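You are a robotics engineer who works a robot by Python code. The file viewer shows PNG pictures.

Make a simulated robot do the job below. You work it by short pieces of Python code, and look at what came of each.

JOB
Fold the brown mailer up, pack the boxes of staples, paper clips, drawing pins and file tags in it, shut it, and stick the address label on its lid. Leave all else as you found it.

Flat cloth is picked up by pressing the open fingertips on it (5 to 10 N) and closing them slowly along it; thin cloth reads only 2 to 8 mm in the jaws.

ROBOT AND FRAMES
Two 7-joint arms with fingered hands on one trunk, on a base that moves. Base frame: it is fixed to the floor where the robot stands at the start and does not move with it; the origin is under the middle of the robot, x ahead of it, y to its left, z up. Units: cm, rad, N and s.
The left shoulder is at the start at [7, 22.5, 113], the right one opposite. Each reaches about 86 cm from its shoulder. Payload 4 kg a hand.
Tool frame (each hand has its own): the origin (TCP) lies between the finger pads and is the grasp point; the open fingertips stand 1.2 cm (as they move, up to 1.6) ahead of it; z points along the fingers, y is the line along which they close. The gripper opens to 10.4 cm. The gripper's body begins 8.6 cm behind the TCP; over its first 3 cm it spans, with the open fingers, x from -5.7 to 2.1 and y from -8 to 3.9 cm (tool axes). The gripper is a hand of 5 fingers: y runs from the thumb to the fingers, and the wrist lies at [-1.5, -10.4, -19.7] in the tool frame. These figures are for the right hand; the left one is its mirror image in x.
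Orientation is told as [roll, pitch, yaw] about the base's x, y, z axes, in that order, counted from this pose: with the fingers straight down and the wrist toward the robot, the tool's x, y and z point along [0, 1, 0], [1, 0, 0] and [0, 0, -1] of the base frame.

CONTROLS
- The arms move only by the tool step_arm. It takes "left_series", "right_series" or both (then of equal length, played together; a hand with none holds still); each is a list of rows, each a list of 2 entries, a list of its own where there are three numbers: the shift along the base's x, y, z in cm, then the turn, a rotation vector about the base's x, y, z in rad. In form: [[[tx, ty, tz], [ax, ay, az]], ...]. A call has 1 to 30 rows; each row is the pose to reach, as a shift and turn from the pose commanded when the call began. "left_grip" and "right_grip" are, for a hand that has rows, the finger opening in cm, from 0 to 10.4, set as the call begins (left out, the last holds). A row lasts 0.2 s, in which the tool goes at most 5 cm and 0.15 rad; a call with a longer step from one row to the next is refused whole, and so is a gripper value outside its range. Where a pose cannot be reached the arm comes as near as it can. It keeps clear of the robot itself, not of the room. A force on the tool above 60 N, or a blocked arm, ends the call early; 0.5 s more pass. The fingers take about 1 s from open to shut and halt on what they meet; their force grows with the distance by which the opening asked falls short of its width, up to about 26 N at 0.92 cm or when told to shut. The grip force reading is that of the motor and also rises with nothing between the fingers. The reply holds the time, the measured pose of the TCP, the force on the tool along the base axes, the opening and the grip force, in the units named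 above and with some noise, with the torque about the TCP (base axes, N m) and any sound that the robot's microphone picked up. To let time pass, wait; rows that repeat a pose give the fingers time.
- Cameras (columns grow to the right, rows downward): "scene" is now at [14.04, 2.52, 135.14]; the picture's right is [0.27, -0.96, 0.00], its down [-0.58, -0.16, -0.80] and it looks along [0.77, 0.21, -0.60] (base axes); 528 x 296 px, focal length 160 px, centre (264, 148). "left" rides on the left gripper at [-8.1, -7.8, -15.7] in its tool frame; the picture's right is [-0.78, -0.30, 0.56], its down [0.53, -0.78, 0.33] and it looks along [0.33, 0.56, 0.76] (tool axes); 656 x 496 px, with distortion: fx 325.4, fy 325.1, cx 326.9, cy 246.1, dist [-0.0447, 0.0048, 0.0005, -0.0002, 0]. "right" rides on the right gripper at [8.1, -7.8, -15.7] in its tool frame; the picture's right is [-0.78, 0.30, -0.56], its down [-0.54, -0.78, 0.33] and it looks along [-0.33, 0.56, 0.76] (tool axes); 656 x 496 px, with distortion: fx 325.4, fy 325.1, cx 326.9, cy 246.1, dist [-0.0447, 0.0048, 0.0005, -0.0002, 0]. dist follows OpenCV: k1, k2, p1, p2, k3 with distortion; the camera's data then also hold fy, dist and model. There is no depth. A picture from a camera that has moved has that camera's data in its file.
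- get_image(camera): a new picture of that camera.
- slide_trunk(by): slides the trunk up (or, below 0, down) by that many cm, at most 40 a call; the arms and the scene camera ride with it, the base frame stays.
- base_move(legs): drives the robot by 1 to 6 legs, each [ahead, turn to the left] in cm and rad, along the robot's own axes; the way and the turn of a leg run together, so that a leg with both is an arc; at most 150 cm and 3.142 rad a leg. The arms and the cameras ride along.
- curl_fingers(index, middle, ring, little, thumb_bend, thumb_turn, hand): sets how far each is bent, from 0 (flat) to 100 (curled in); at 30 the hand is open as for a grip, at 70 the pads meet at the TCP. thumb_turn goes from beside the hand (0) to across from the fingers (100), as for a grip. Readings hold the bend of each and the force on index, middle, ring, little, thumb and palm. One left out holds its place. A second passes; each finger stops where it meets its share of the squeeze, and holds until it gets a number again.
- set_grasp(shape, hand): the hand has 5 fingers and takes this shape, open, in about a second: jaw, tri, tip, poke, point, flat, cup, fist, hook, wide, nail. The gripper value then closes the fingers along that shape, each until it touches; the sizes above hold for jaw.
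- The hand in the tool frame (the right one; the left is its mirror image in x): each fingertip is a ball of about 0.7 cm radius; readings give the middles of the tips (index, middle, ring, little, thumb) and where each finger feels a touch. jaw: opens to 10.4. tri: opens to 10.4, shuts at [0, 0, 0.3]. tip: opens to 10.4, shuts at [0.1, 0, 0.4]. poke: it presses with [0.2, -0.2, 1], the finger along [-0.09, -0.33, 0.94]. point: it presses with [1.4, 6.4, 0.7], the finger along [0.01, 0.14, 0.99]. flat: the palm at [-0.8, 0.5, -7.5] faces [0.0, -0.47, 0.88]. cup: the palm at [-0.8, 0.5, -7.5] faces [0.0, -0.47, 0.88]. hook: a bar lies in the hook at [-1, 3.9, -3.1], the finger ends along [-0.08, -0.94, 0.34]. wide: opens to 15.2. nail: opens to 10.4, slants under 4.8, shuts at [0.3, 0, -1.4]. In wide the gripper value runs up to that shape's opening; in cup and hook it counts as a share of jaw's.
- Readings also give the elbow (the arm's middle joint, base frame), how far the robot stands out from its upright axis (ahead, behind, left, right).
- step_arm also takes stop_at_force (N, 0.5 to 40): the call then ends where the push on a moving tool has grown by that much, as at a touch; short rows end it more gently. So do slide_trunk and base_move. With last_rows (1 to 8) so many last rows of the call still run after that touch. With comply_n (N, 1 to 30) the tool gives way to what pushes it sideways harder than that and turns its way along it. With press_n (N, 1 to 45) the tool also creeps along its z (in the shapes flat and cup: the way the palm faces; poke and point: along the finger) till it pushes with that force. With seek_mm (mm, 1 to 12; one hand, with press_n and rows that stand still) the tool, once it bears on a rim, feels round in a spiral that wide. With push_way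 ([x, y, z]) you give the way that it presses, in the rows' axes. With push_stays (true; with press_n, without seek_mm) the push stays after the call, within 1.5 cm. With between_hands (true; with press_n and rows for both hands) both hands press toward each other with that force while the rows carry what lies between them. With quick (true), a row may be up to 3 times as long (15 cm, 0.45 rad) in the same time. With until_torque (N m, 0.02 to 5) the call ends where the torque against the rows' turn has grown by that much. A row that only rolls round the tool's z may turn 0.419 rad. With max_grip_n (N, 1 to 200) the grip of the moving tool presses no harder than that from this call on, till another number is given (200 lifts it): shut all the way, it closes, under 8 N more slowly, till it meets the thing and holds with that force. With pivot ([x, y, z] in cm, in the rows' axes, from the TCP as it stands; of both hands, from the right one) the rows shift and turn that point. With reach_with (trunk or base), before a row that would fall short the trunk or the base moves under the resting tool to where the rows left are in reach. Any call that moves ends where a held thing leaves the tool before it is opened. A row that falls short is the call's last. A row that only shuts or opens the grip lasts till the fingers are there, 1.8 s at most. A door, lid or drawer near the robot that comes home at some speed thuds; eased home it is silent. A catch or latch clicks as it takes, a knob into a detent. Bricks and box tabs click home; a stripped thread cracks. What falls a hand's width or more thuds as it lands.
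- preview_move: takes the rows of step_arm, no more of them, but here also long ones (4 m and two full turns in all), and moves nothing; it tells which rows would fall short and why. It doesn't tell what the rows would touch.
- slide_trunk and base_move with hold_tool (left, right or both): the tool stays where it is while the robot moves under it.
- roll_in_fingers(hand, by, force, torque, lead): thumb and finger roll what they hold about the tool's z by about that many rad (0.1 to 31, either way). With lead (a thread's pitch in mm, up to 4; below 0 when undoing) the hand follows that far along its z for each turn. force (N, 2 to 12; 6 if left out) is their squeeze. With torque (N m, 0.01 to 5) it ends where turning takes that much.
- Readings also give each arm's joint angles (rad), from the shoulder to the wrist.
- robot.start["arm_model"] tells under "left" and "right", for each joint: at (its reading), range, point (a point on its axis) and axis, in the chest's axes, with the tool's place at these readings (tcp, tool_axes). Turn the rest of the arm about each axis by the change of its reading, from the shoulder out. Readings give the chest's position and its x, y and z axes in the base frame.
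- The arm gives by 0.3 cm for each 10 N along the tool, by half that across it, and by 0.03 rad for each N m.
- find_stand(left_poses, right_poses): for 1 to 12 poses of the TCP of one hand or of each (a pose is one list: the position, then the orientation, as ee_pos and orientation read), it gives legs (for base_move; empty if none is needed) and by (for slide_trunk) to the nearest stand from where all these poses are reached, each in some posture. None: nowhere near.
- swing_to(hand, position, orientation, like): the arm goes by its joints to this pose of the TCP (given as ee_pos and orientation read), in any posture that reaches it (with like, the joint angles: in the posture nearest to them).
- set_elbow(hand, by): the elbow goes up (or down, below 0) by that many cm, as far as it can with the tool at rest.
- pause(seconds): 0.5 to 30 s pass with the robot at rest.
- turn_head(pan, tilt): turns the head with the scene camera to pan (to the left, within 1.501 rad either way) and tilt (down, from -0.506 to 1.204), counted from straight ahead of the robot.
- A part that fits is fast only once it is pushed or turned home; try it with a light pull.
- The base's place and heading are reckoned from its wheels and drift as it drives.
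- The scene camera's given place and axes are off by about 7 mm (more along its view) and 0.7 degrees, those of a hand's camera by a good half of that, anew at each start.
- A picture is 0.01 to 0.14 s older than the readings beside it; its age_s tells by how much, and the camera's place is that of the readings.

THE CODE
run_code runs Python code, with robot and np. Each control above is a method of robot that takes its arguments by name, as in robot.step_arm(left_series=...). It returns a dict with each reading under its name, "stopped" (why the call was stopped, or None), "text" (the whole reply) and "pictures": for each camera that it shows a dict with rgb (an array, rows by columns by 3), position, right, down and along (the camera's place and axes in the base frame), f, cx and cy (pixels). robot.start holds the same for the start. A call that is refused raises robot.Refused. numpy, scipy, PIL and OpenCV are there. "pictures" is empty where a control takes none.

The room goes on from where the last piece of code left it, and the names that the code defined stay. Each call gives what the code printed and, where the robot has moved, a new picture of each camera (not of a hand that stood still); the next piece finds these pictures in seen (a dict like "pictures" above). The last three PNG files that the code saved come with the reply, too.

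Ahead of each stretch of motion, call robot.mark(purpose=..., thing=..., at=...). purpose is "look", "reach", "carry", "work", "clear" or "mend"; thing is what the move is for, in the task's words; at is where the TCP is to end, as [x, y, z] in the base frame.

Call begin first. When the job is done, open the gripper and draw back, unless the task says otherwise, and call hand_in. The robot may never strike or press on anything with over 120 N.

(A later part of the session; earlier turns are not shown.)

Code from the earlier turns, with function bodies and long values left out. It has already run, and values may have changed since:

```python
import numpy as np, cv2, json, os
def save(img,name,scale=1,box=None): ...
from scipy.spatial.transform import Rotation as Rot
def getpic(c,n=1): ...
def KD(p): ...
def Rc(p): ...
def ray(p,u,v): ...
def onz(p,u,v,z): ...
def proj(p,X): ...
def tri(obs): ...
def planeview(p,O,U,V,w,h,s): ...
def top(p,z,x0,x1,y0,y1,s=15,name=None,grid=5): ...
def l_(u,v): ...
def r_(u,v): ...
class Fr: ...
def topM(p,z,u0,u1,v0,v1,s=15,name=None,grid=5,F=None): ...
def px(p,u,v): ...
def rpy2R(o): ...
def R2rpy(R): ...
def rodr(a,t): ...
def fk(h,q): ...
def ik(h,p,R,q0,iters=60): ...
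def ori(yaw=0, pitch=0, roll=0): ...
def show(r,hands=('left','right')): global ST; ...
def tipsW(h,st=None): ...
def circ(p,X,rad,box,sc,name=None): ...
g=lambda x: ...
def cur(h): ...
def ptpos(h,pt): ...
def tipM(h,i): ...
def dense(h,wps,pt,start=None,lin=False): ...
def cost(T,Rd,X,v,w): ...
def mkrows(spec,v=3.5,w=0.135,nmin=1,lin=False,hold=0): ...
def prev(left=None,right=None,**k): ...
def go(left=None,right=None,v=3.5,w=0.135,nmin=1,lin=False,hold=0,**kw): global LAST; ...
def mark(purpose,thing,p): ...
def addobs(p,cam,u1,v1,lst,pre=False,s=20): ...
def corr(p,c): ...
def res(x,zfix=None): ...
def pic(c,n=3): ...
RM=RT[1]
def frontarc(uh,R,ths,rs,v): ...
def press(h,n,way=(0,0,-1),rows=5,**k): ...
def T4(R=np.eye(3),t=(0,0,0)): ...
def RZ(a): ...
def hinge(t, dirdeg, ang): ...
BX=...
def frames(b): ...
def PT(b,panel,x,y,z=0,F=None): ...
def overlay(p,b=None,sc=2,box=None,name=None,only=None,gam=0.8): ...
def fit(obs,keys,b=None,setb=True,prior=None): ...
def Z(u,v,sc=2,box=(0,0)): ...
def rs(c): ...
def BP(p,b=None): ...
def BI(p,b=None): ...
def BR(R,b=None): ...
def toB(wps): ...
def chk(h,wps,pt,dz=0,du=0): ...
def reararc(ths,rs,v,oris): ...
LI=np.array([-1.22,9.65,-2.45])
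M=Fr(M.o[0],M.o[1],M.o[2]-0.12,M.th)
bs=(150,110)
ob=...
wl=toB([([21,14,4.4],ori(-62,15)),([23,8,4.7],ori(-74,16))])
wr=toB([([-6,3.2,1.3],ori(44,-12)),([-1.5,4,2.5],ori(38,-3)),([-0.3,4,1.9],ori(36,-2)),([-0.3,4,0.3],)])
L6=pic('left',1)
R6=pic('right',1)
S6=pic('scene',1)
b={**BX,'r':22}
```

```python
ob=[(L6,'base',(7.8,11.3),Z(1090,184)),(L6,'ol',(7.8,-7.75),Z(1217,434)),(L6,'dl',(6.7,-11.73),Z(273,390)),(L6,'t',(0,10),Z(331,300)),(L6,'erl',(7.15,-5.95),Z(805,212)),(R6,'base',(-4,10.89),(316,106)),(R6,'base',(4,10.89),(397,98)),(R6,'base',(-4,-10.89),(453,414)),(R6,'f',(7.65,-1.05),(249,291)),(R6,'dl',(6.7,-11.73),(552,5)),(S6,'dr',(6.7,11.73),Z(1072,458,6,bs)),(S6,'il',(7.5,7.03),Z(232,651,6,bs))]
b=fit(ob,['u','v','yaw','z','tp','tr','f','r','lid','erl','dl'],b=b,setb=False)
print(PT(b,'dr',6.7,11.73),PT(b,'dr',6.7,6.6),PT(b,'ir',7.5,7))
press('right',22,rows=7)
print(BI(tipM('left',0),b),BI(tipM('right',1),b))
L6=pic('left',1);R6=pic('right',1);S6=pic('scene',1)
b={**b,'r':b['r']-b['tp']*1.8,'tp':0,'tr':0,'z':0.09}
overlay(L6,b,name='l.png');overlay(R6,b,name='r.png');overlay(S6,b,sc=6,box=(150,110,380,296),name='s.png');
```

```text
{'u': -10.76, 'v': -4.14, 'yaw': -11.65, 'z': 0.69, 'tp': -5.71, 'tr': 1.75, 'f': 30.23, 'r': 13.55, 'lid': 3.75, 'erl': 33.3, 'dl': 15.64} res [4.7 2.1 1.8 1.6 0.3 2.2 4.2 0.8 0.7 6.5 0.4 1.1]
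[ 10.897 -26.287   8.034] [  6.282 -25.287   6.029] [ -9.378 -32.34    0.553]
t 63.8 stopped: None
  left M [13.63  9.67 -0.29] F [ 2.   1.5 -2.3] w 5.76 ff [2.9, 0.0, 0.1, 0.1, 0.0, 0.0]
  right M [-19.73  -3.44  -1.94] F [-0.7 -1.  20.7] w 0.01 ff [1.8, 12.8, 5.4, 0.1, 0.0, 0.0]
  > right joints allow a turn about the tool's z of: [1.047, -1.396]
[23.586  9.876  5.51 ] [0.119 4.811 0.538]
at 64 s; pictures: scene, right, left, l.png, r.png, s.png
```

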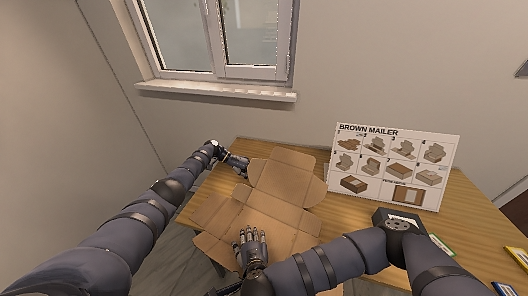

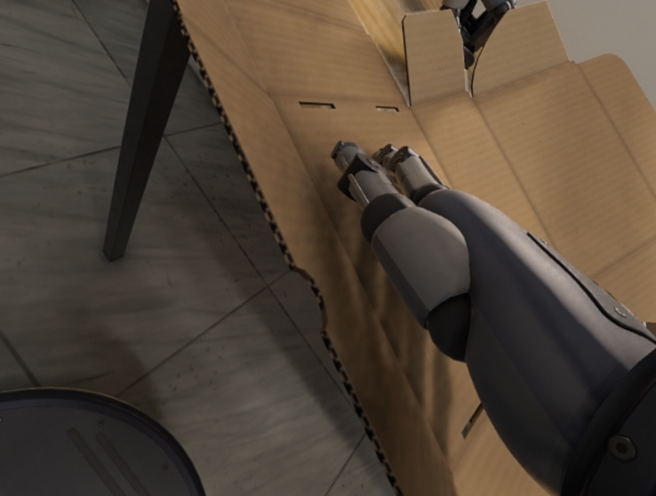

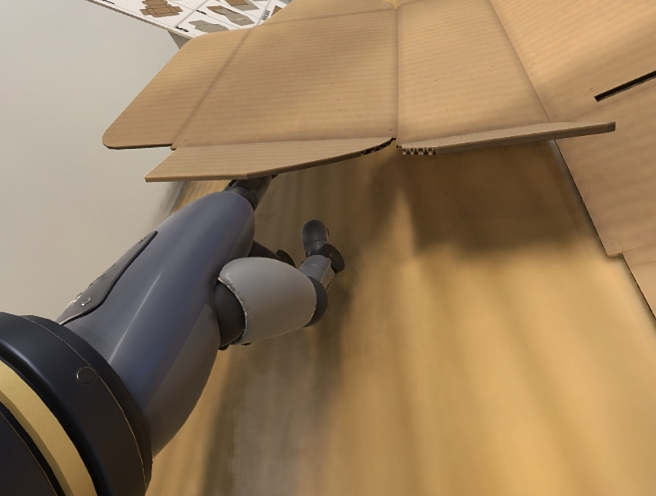

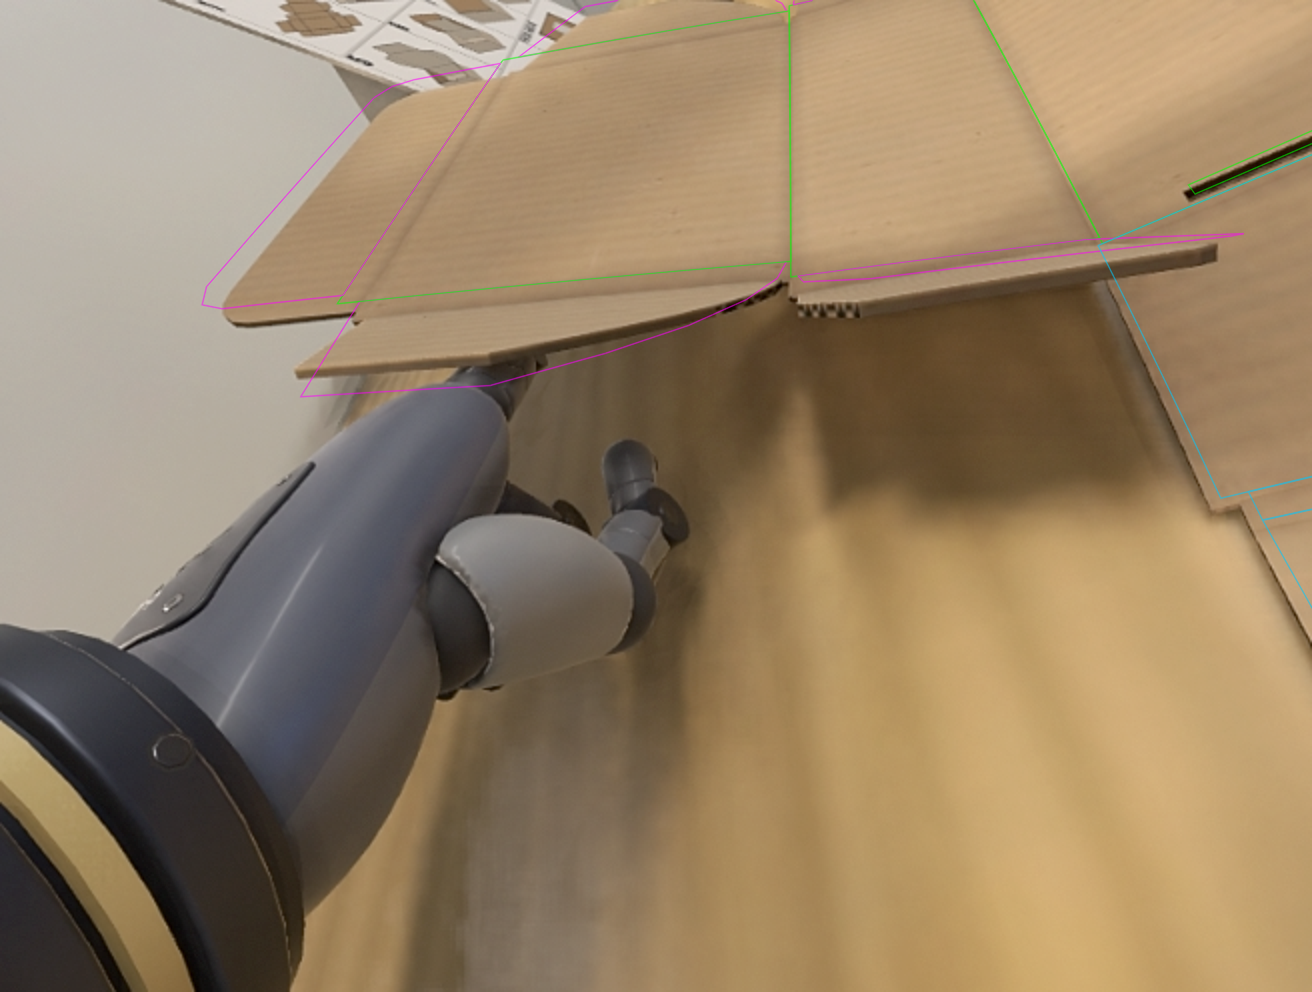

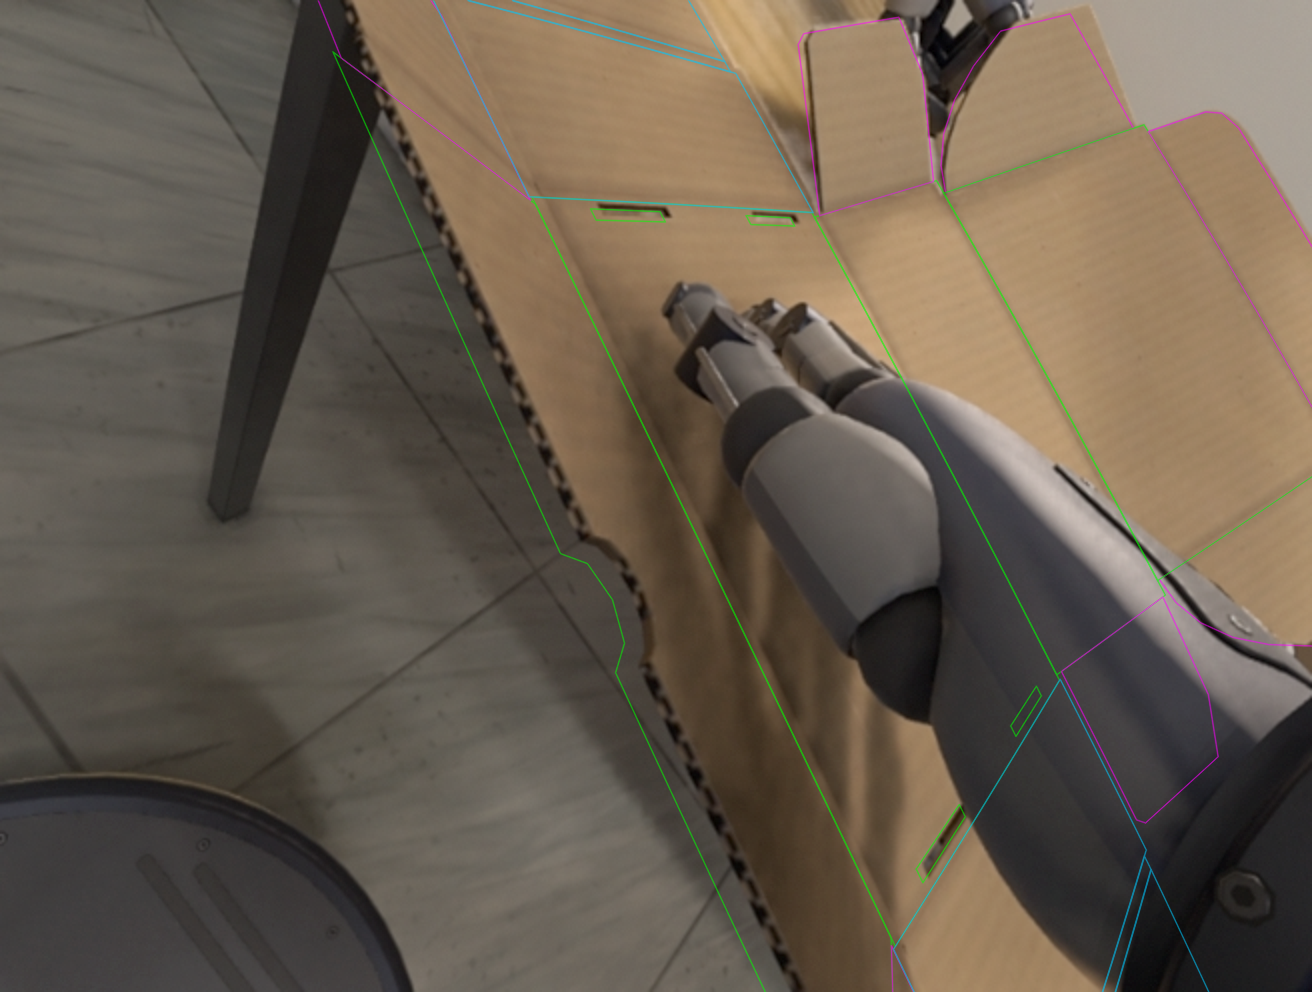

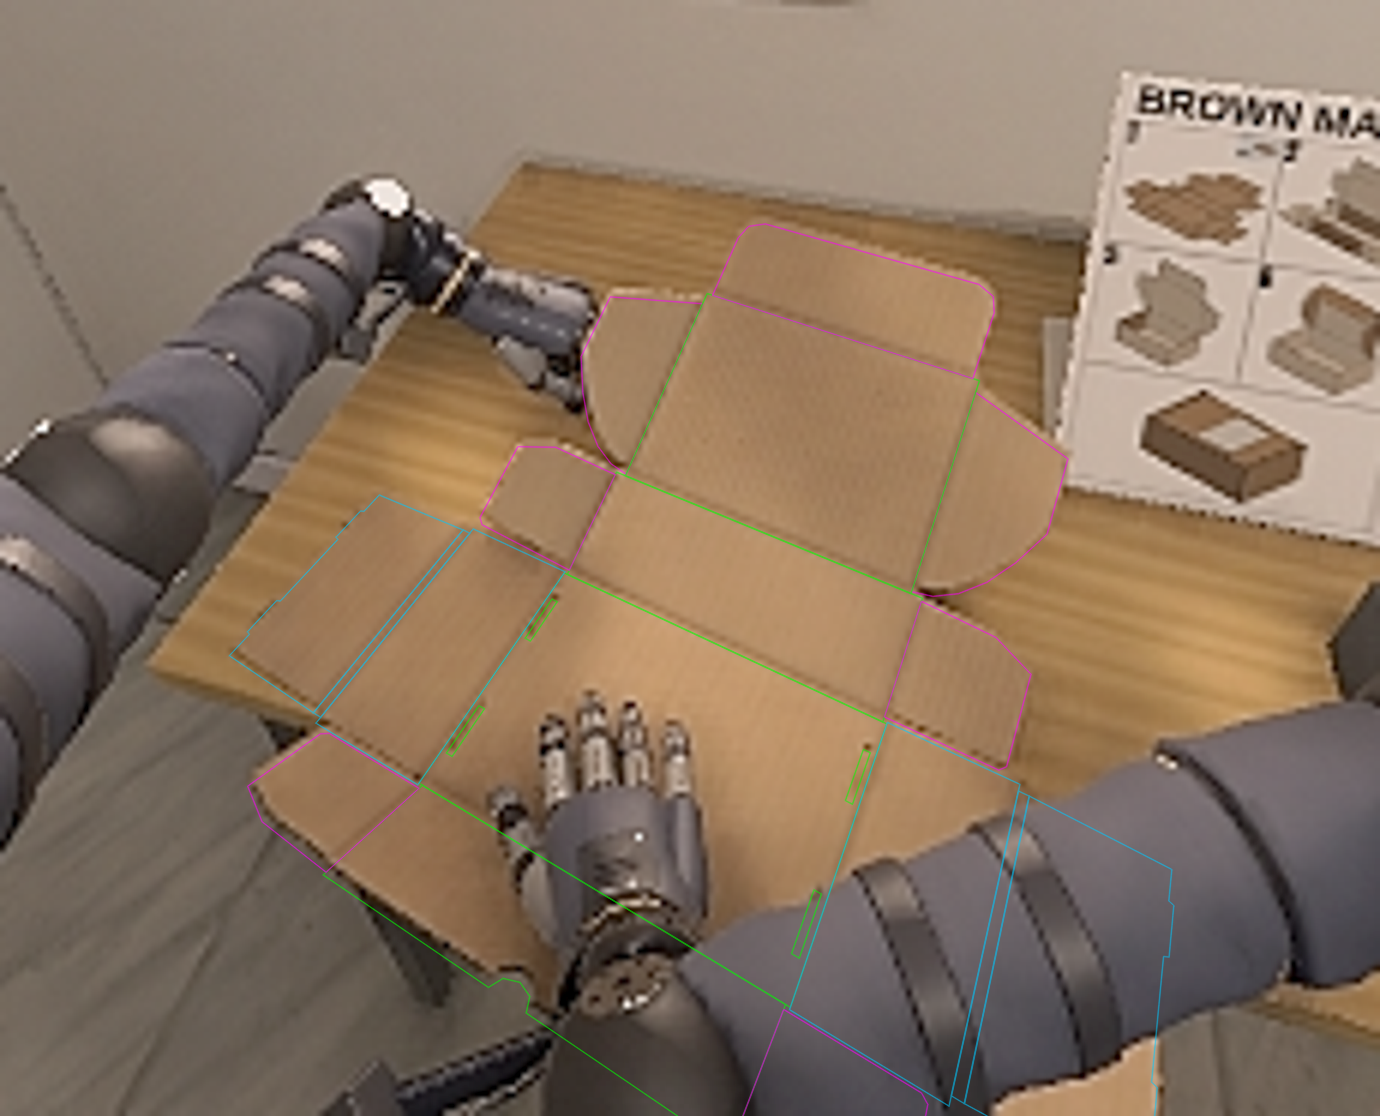

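```python
BX.update(b)
wl=toB(reararc([30,45,62,80],[14.5,12,9,6.6],7.3,[(-80,20),(-90,16),(-98,8),(-101,0)]))
chk('left',wl,LI);prev(left=(wl,LI),v=2)
go(left=(wl,LI),v=1.8)
print(BI(tipM('left',0)),BI(tipM('right',1)))
L6=pic('left',1);R6=pic('right',1);S6=pic('scene',1)
BX.update(r=80,lid=2,dl=8)
overlay(L6,name='l.png');overlay(R6,name='r.png');overlay(S6,sc=6,box=(150,110,380,296),name='s.png');
```

```text
['d64 m0.32', 'd63 m0.33', 'd60 m0.38', 'd57 m0.47']
9 rows: every row is in reach
left fingertips at the last pose, as now bent (base frame): [[53.6, 36.6, 81.8], [55.8, 46.1, 85.8], [57.3, 46.4, 86.3], [58.4, 46.3, 86.8], [52.8, 42.4, 82.8]]
t 67.2 stopped: None
  left M [4.87 9.33 4.19] F [ 2.1  0.2 -0.5] w 5.25 ff [1.8, 0.1, 0.1, 0.0, 0.0, 0.0]
  right M [-19.49  -3.53  -2.01] F [ 0.7 -0.2 22.2] w 0.01 ff [0.0, 21.8, 0.0, 0.1, 0.0, 0.0]
  > left joints allow a turn about the tool's z of: [1.571, -2.967]
[10.373  6.918  6.81 ] [0.276 4.706 0.592]
at 67 s; pictures: scene, right, left, l.png, r.png, s.png
```

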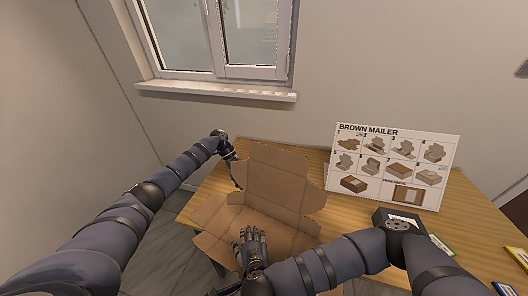

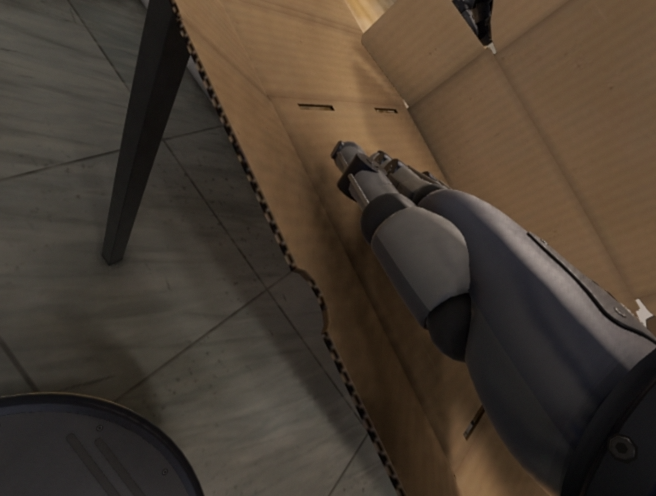

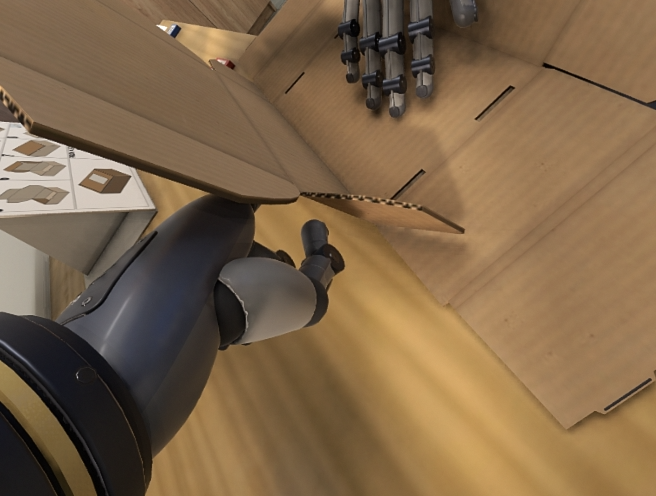

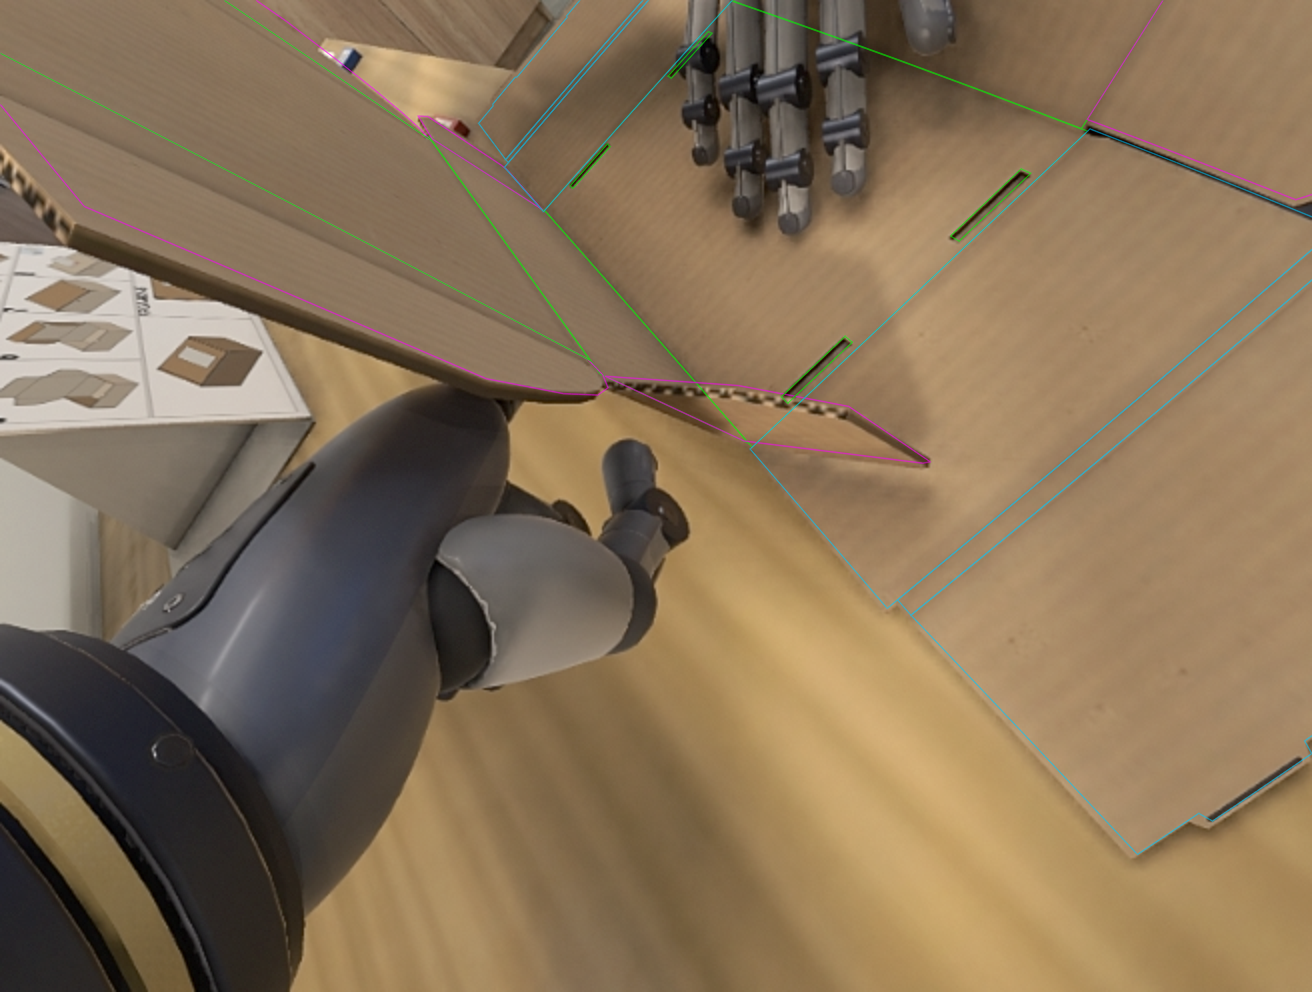

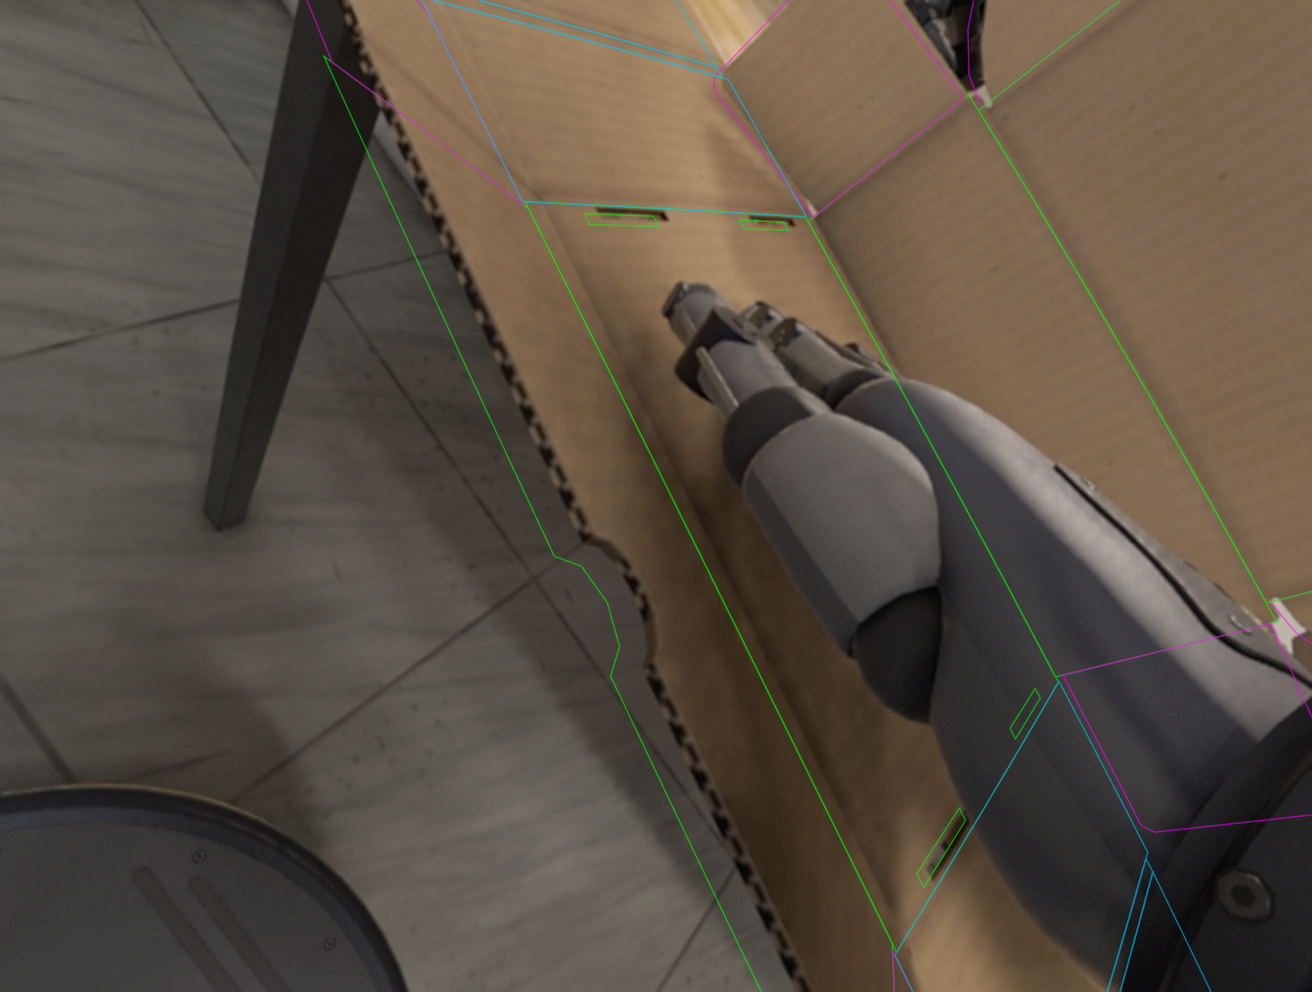

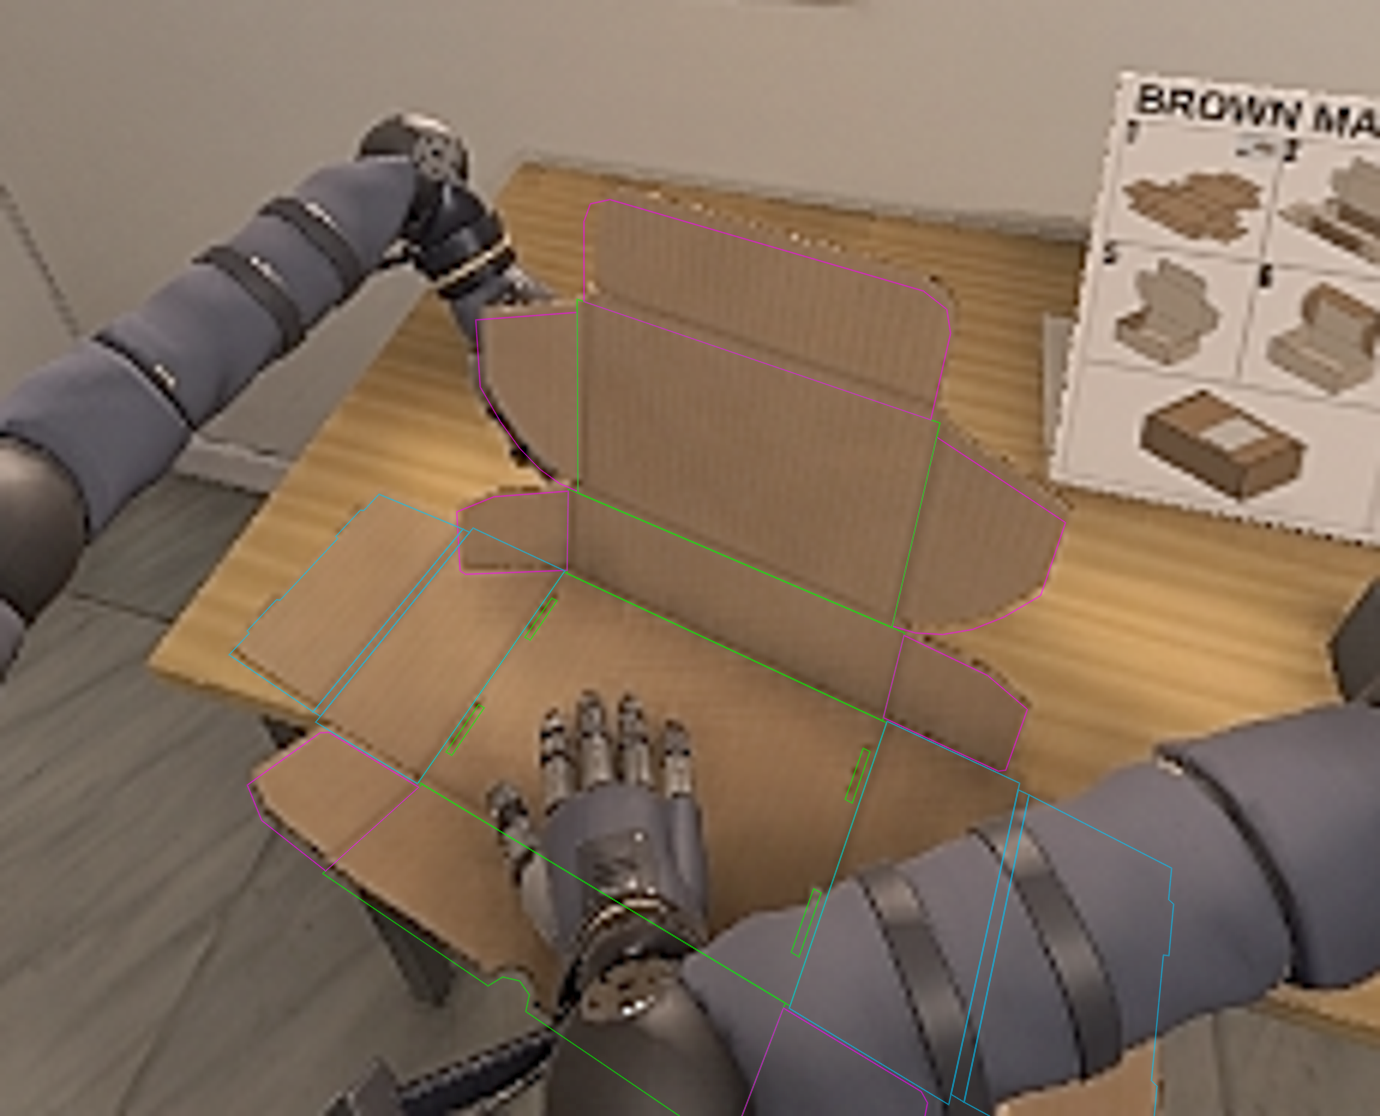

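```python
RMc=ST['right_fingertips'][1];print(RMc,M.m(ST['right_elbow']))
p=tipM('right',1)
for yw,pt_ in[(38,20),(45,20),(32,20),(38,15)]:
    print(yw,pt_,end=' ');prev(right=([(BP([-0.8,4.7,p[2]]),BR(ori(yw,pt_)))],RMc))
```

```text
[-1.07, 10.75, -2.14] [-13.916 -36.96   21.511]
38 20 4 rows: every row is in reach
right fingertips at the last pose, as now bent (base frame): [[40.9, 32.4, 74.9], [43.3, 31.6, 74.6], [44.3, 29.4, 74.8], [44.1, 26.0, 75.2], [35.7, 31.0, 75.8]]
45 20 4 rows: every row is in reach
right fingertips at the last pose, as now bent (base frame): [[40.8, 32.2, 74.9], [43.2, 31.6, 74.6], [44.5, 29.6, 74.8], [44.8, 26.2, 75.2], [35.7, 30.1, 75.8]]
32 20 4 rows: every row is in reach
right fingertips at the last pose, as now bent (base frame): [[41.0, 32.6, 74.9], [43.3, 31.6, 74.6], [44.1, 29.3, 74.8], [43.6, 25.9, 75.2], [35.7, 31.8, 75.8]]
38 15 2 rows: every row is in reach
right fingertips at the last pose, as now bent (base frame): [[40.9, 32.4, 74.9], [43.2, 31.5, 74.6], [44.3, 29.4, 74.8], [44.1, 26.0, 75.5], [35.7, 31.1, 76.2]]
at 67 s; pictures: scene
```

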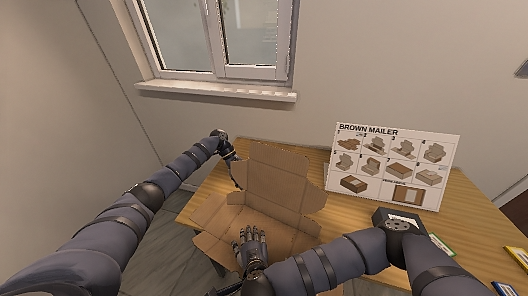

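```python
import re,ast
def cmdpose(h,n=6):
    tips=np.array(ST[h+'_fingertips']);acc=[]
    for k in range(n):
        d=np.ones(3)*0.1*k/n
        t=robot.preview_move(**{h+'_series':[[d.tolist(),[0,0,0]]]})['text']
        acc.append(np.array(ast.literal_eval(re.search(h+r' fingertips.*?: (\[\[.*?\]\])',t).group(1)))-d)
    W=M.m(np.mean(acc,0));a=tips-tips.mean(0);b_=W-W.mean(0)
    R=Rot.align_vectors(b_,a)[0].as_matrix()
    return W.mean(0)-R@tips.mean(0),R,np.abs(a@R.T-b_).max()
for h in('left','right'):
    c=cmdpose(h);m=cur(h);print(h,c[0]-m[0],Rot.from_matrix(c[1]@m[1].T).as_rotvec(),c[2])
mark('work','brown mailer rear wall',BP([-9,-1,-4]))
go(right=([(BP([-0.7,4.7,p[2]]),BR(ori(34,19)))],RMc),v=1,w=0.08,press_n=18,push_way=[0,0,-1],push_stays=True,hold=1)
print([BI(tipM('right',i)) for i in range(5)])
wl=toB(reararc([95,112,130],[6.3,6.3,6.3],7.3,[(-102,-6),(-100,-14),(-96,-22)]))
go(left=(wl,LI),v=1.2)
print(BI(tipM('left',0)),BI(tipM('right',1)))
L6=pic('left',1);R6=pic('right',1);S6=pic('scene',1)
BX.update(r=128,lid=0,dl=5,erl=10,f=12)
overlay(L6,name='l.png');overlay(R6,name='r.png');overlay(S6,sc=6,box=(150,110,380,296),name='s.png');
```

```text
left [-0.002  0.61  -0.162] [0.078 0.009 0.027] 0.26079160598453743
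right [-0.467 -0.278 -1.108] [-0.041  0.086  0.002] 0.06867996760817796
t 69.1 stopped: None
  left M [4.98 9.34 3.97] F [ 2.7 -0.5 -1.4] w 4.77 ff [2.7, 0.1, 0.0, 0.1, 0.1, 0.0]
  right M [-19.86  -2.07  -3.97] F [ 1.8 -0.7 14.6] w 0.01 ff [0.0, 14.4, 0.1, 0.0, 0.7, 0.1]
  > right joints allow a turn about the tool's z of: [0.524, -2.094]
[array([-2.857,  6.044,  1.331]), array([-1.016,  4.629,  0.501]), array([-0.167,  2.321,  1.498]), array([-1.203, -0.891,  1.665]), array([-8.205,  5.744,  2.136])]
t 70.8 stopped: None
  left M [-0.8  10.88  7.25] F [13.1 -4.5  7.4] w 4.88 ff [12.5, 0.0, 0.0, 0.1, 1.7, 0.0]
  right M [-20.3   -2.16  -4.24] F [-9.  -1.8 16.4] w 0.01 ff [0.0, 15.2, 0.1, 0.1, 0.8, 0.0]
  > left joints allow a turn about the tool's z of: [2.269, -3.316]
[5.809 7.416 5.949] [-1.45   4.741  0.803]
at 71 s; pictures: scene, right, left, l.png, r.png, s.png
```

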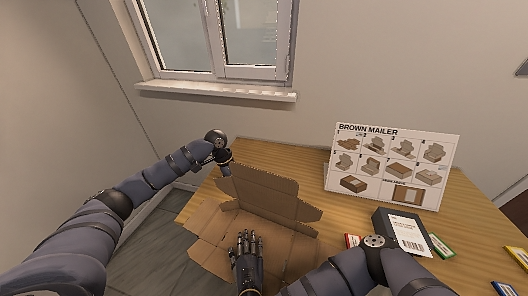

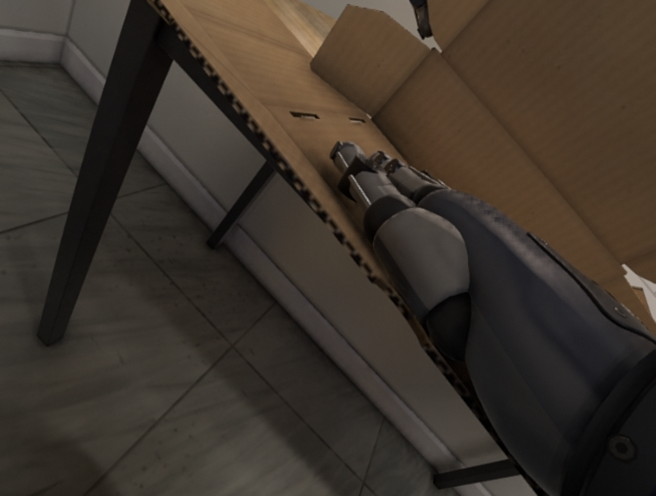

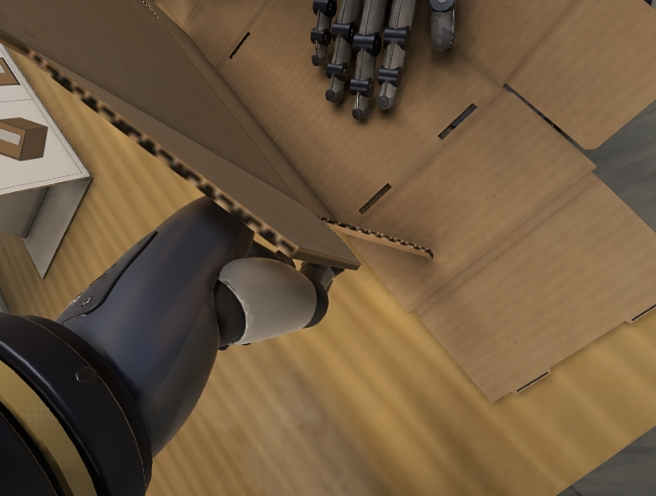

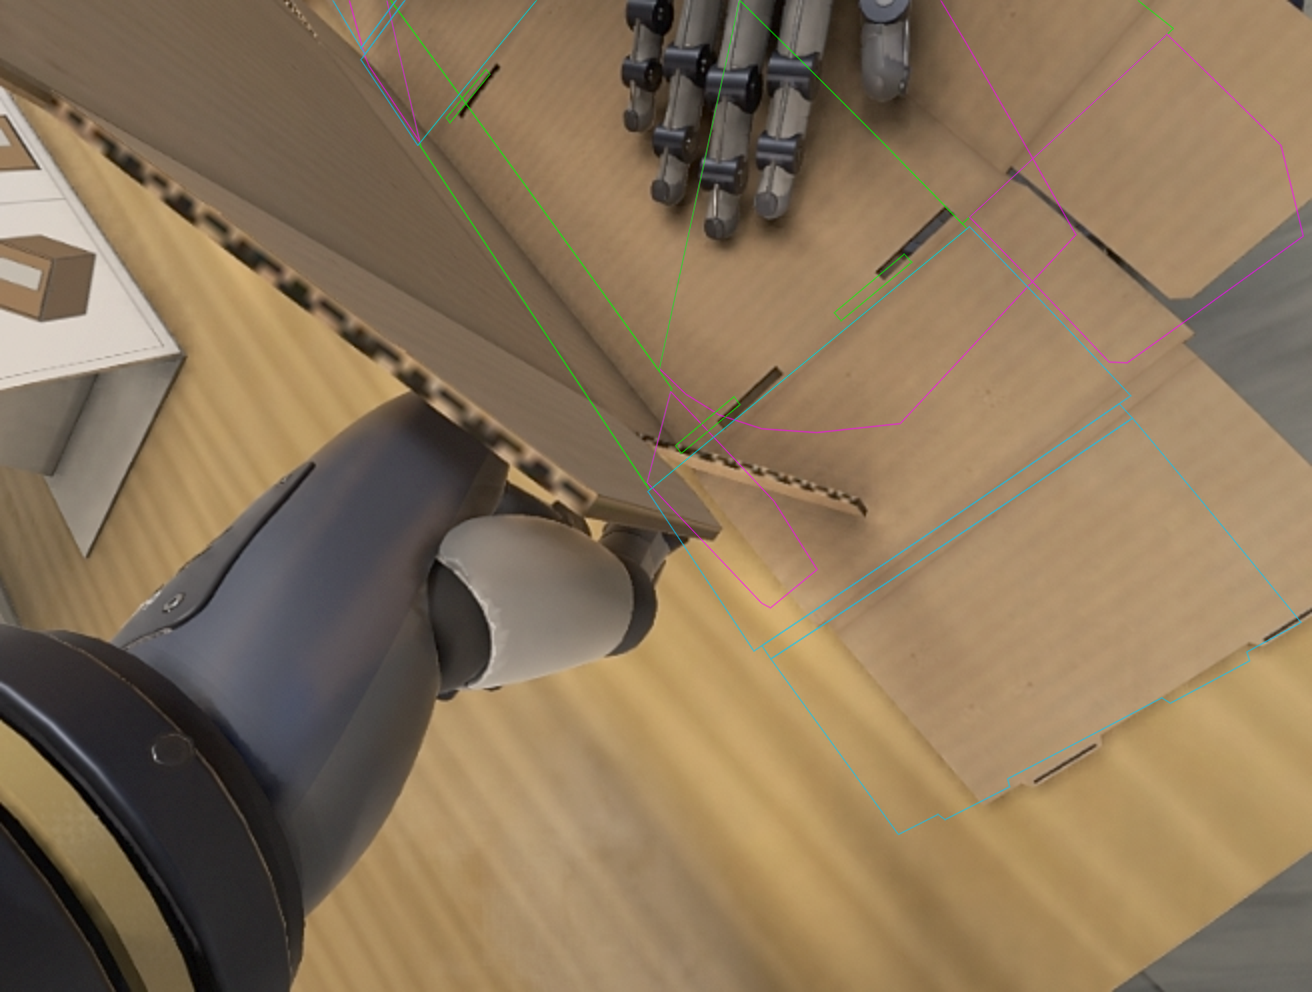

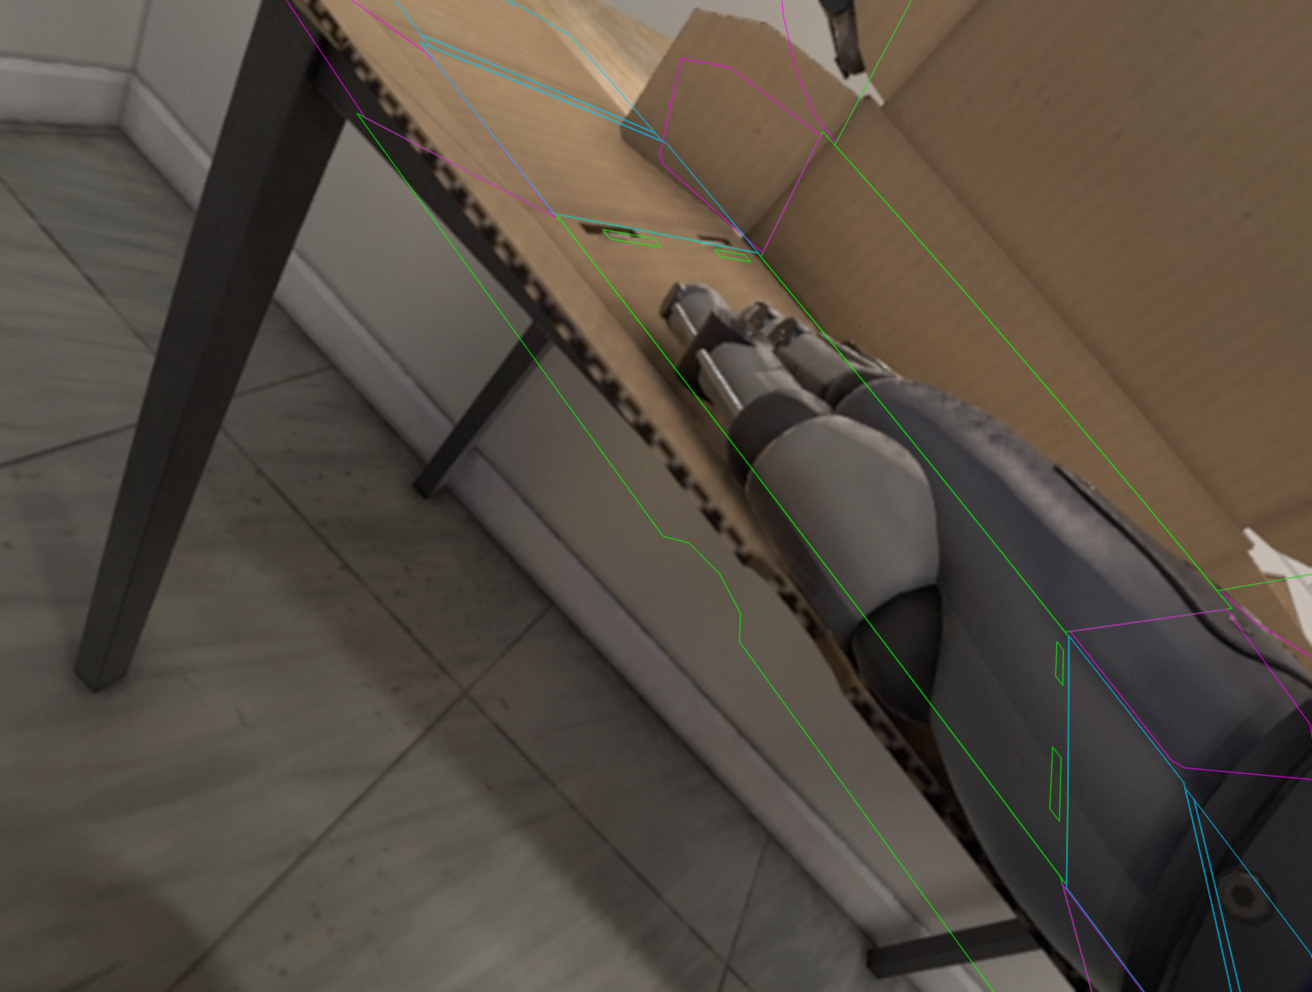

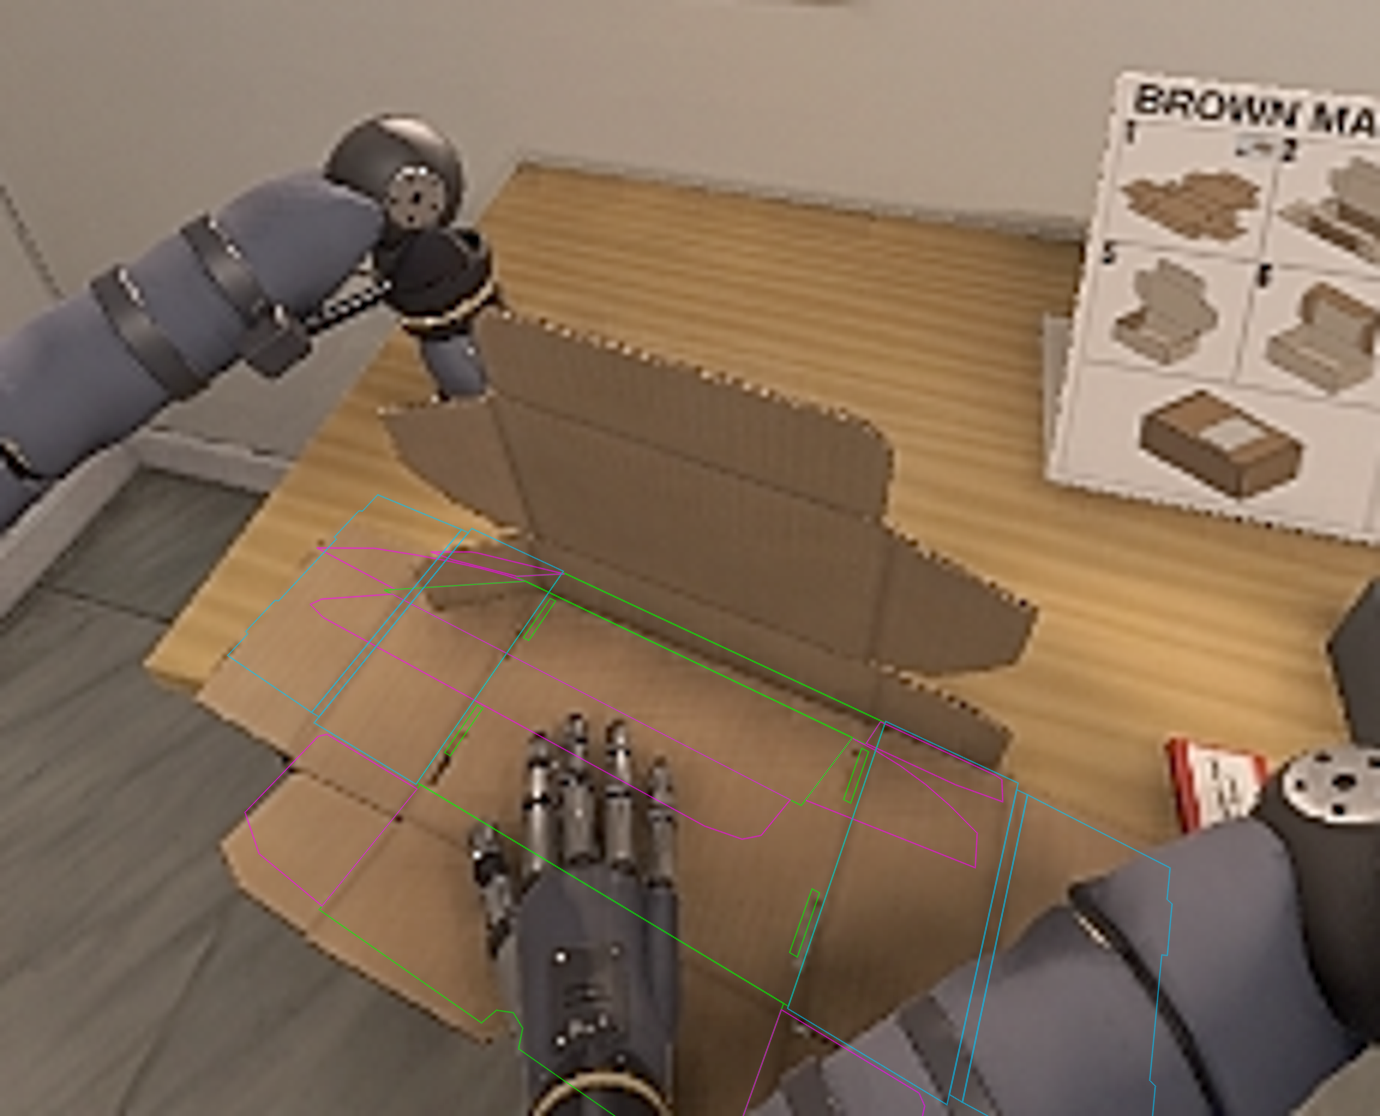

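```python
BX.update(r=100,erl=33)
ob=[(L6,'base',(-4,10.89),Z(914,243)),(L6,'base',(4,10.89),Z(750,397)),(L6,'base',(4,-10.89),Z(479,90)),(L6,'base',(-7.8,11.3),Z(1010,171)),(L6,'ol',(7.8,7.75),Z(1193,333)),(L6,'il',(7.5,-7.03),Z(982,799)),(L6,'erl',(7.15,-5.95),Z(866,512)),(L6,'dl',(6.7,-11.73),Z(592,502)),(L6,'dl',(6.7,-6.6),Z(718,530)),(R6,'erl',(7.15,-5.95),Z(697,10)),(R6,'dl',(0,-0.12),Z(885,104)),(R6,'f',(7.65,-1.05),Z(748,557)),(S6,'dr',(6.7,11.73),Z(1039,610,6,bs)),(S6,'dl',(6.7,-11.73),Z(380,411,6,bs)),(S6,'efl',(7.15,5.95),Z(221,846,6,bs))]
fit(ob,['u','v','yaw','z','tp','tr','f','r','lid','erl','dl'])
print(BI(tipM('left',0)),BI(tipM('left',4)),BI(tipM('right',1)))
overlay(L6,name='l.png');
```

```text
{'u': -12.14, 'v': -3.92, 'yaw': -7.69, 'z': 0.03, 'tp': -2.94, 'tr': -0.1, 'f': 30.55, 'r': 95.53, 'lid': -1.0, 'erl': 29.24, 'dl': 10.92} res [0.2 1.9 2.4 1.3 2.7 3.8 5.2 0.5 0.5 3.3 3.7 1.2 1.2 0.9 0.7]
[7.702 6.963 5.949] [ 6.946 12.751  8.641] [0.275 4.797 0.803]
at 71 s; pictures: l.png
```

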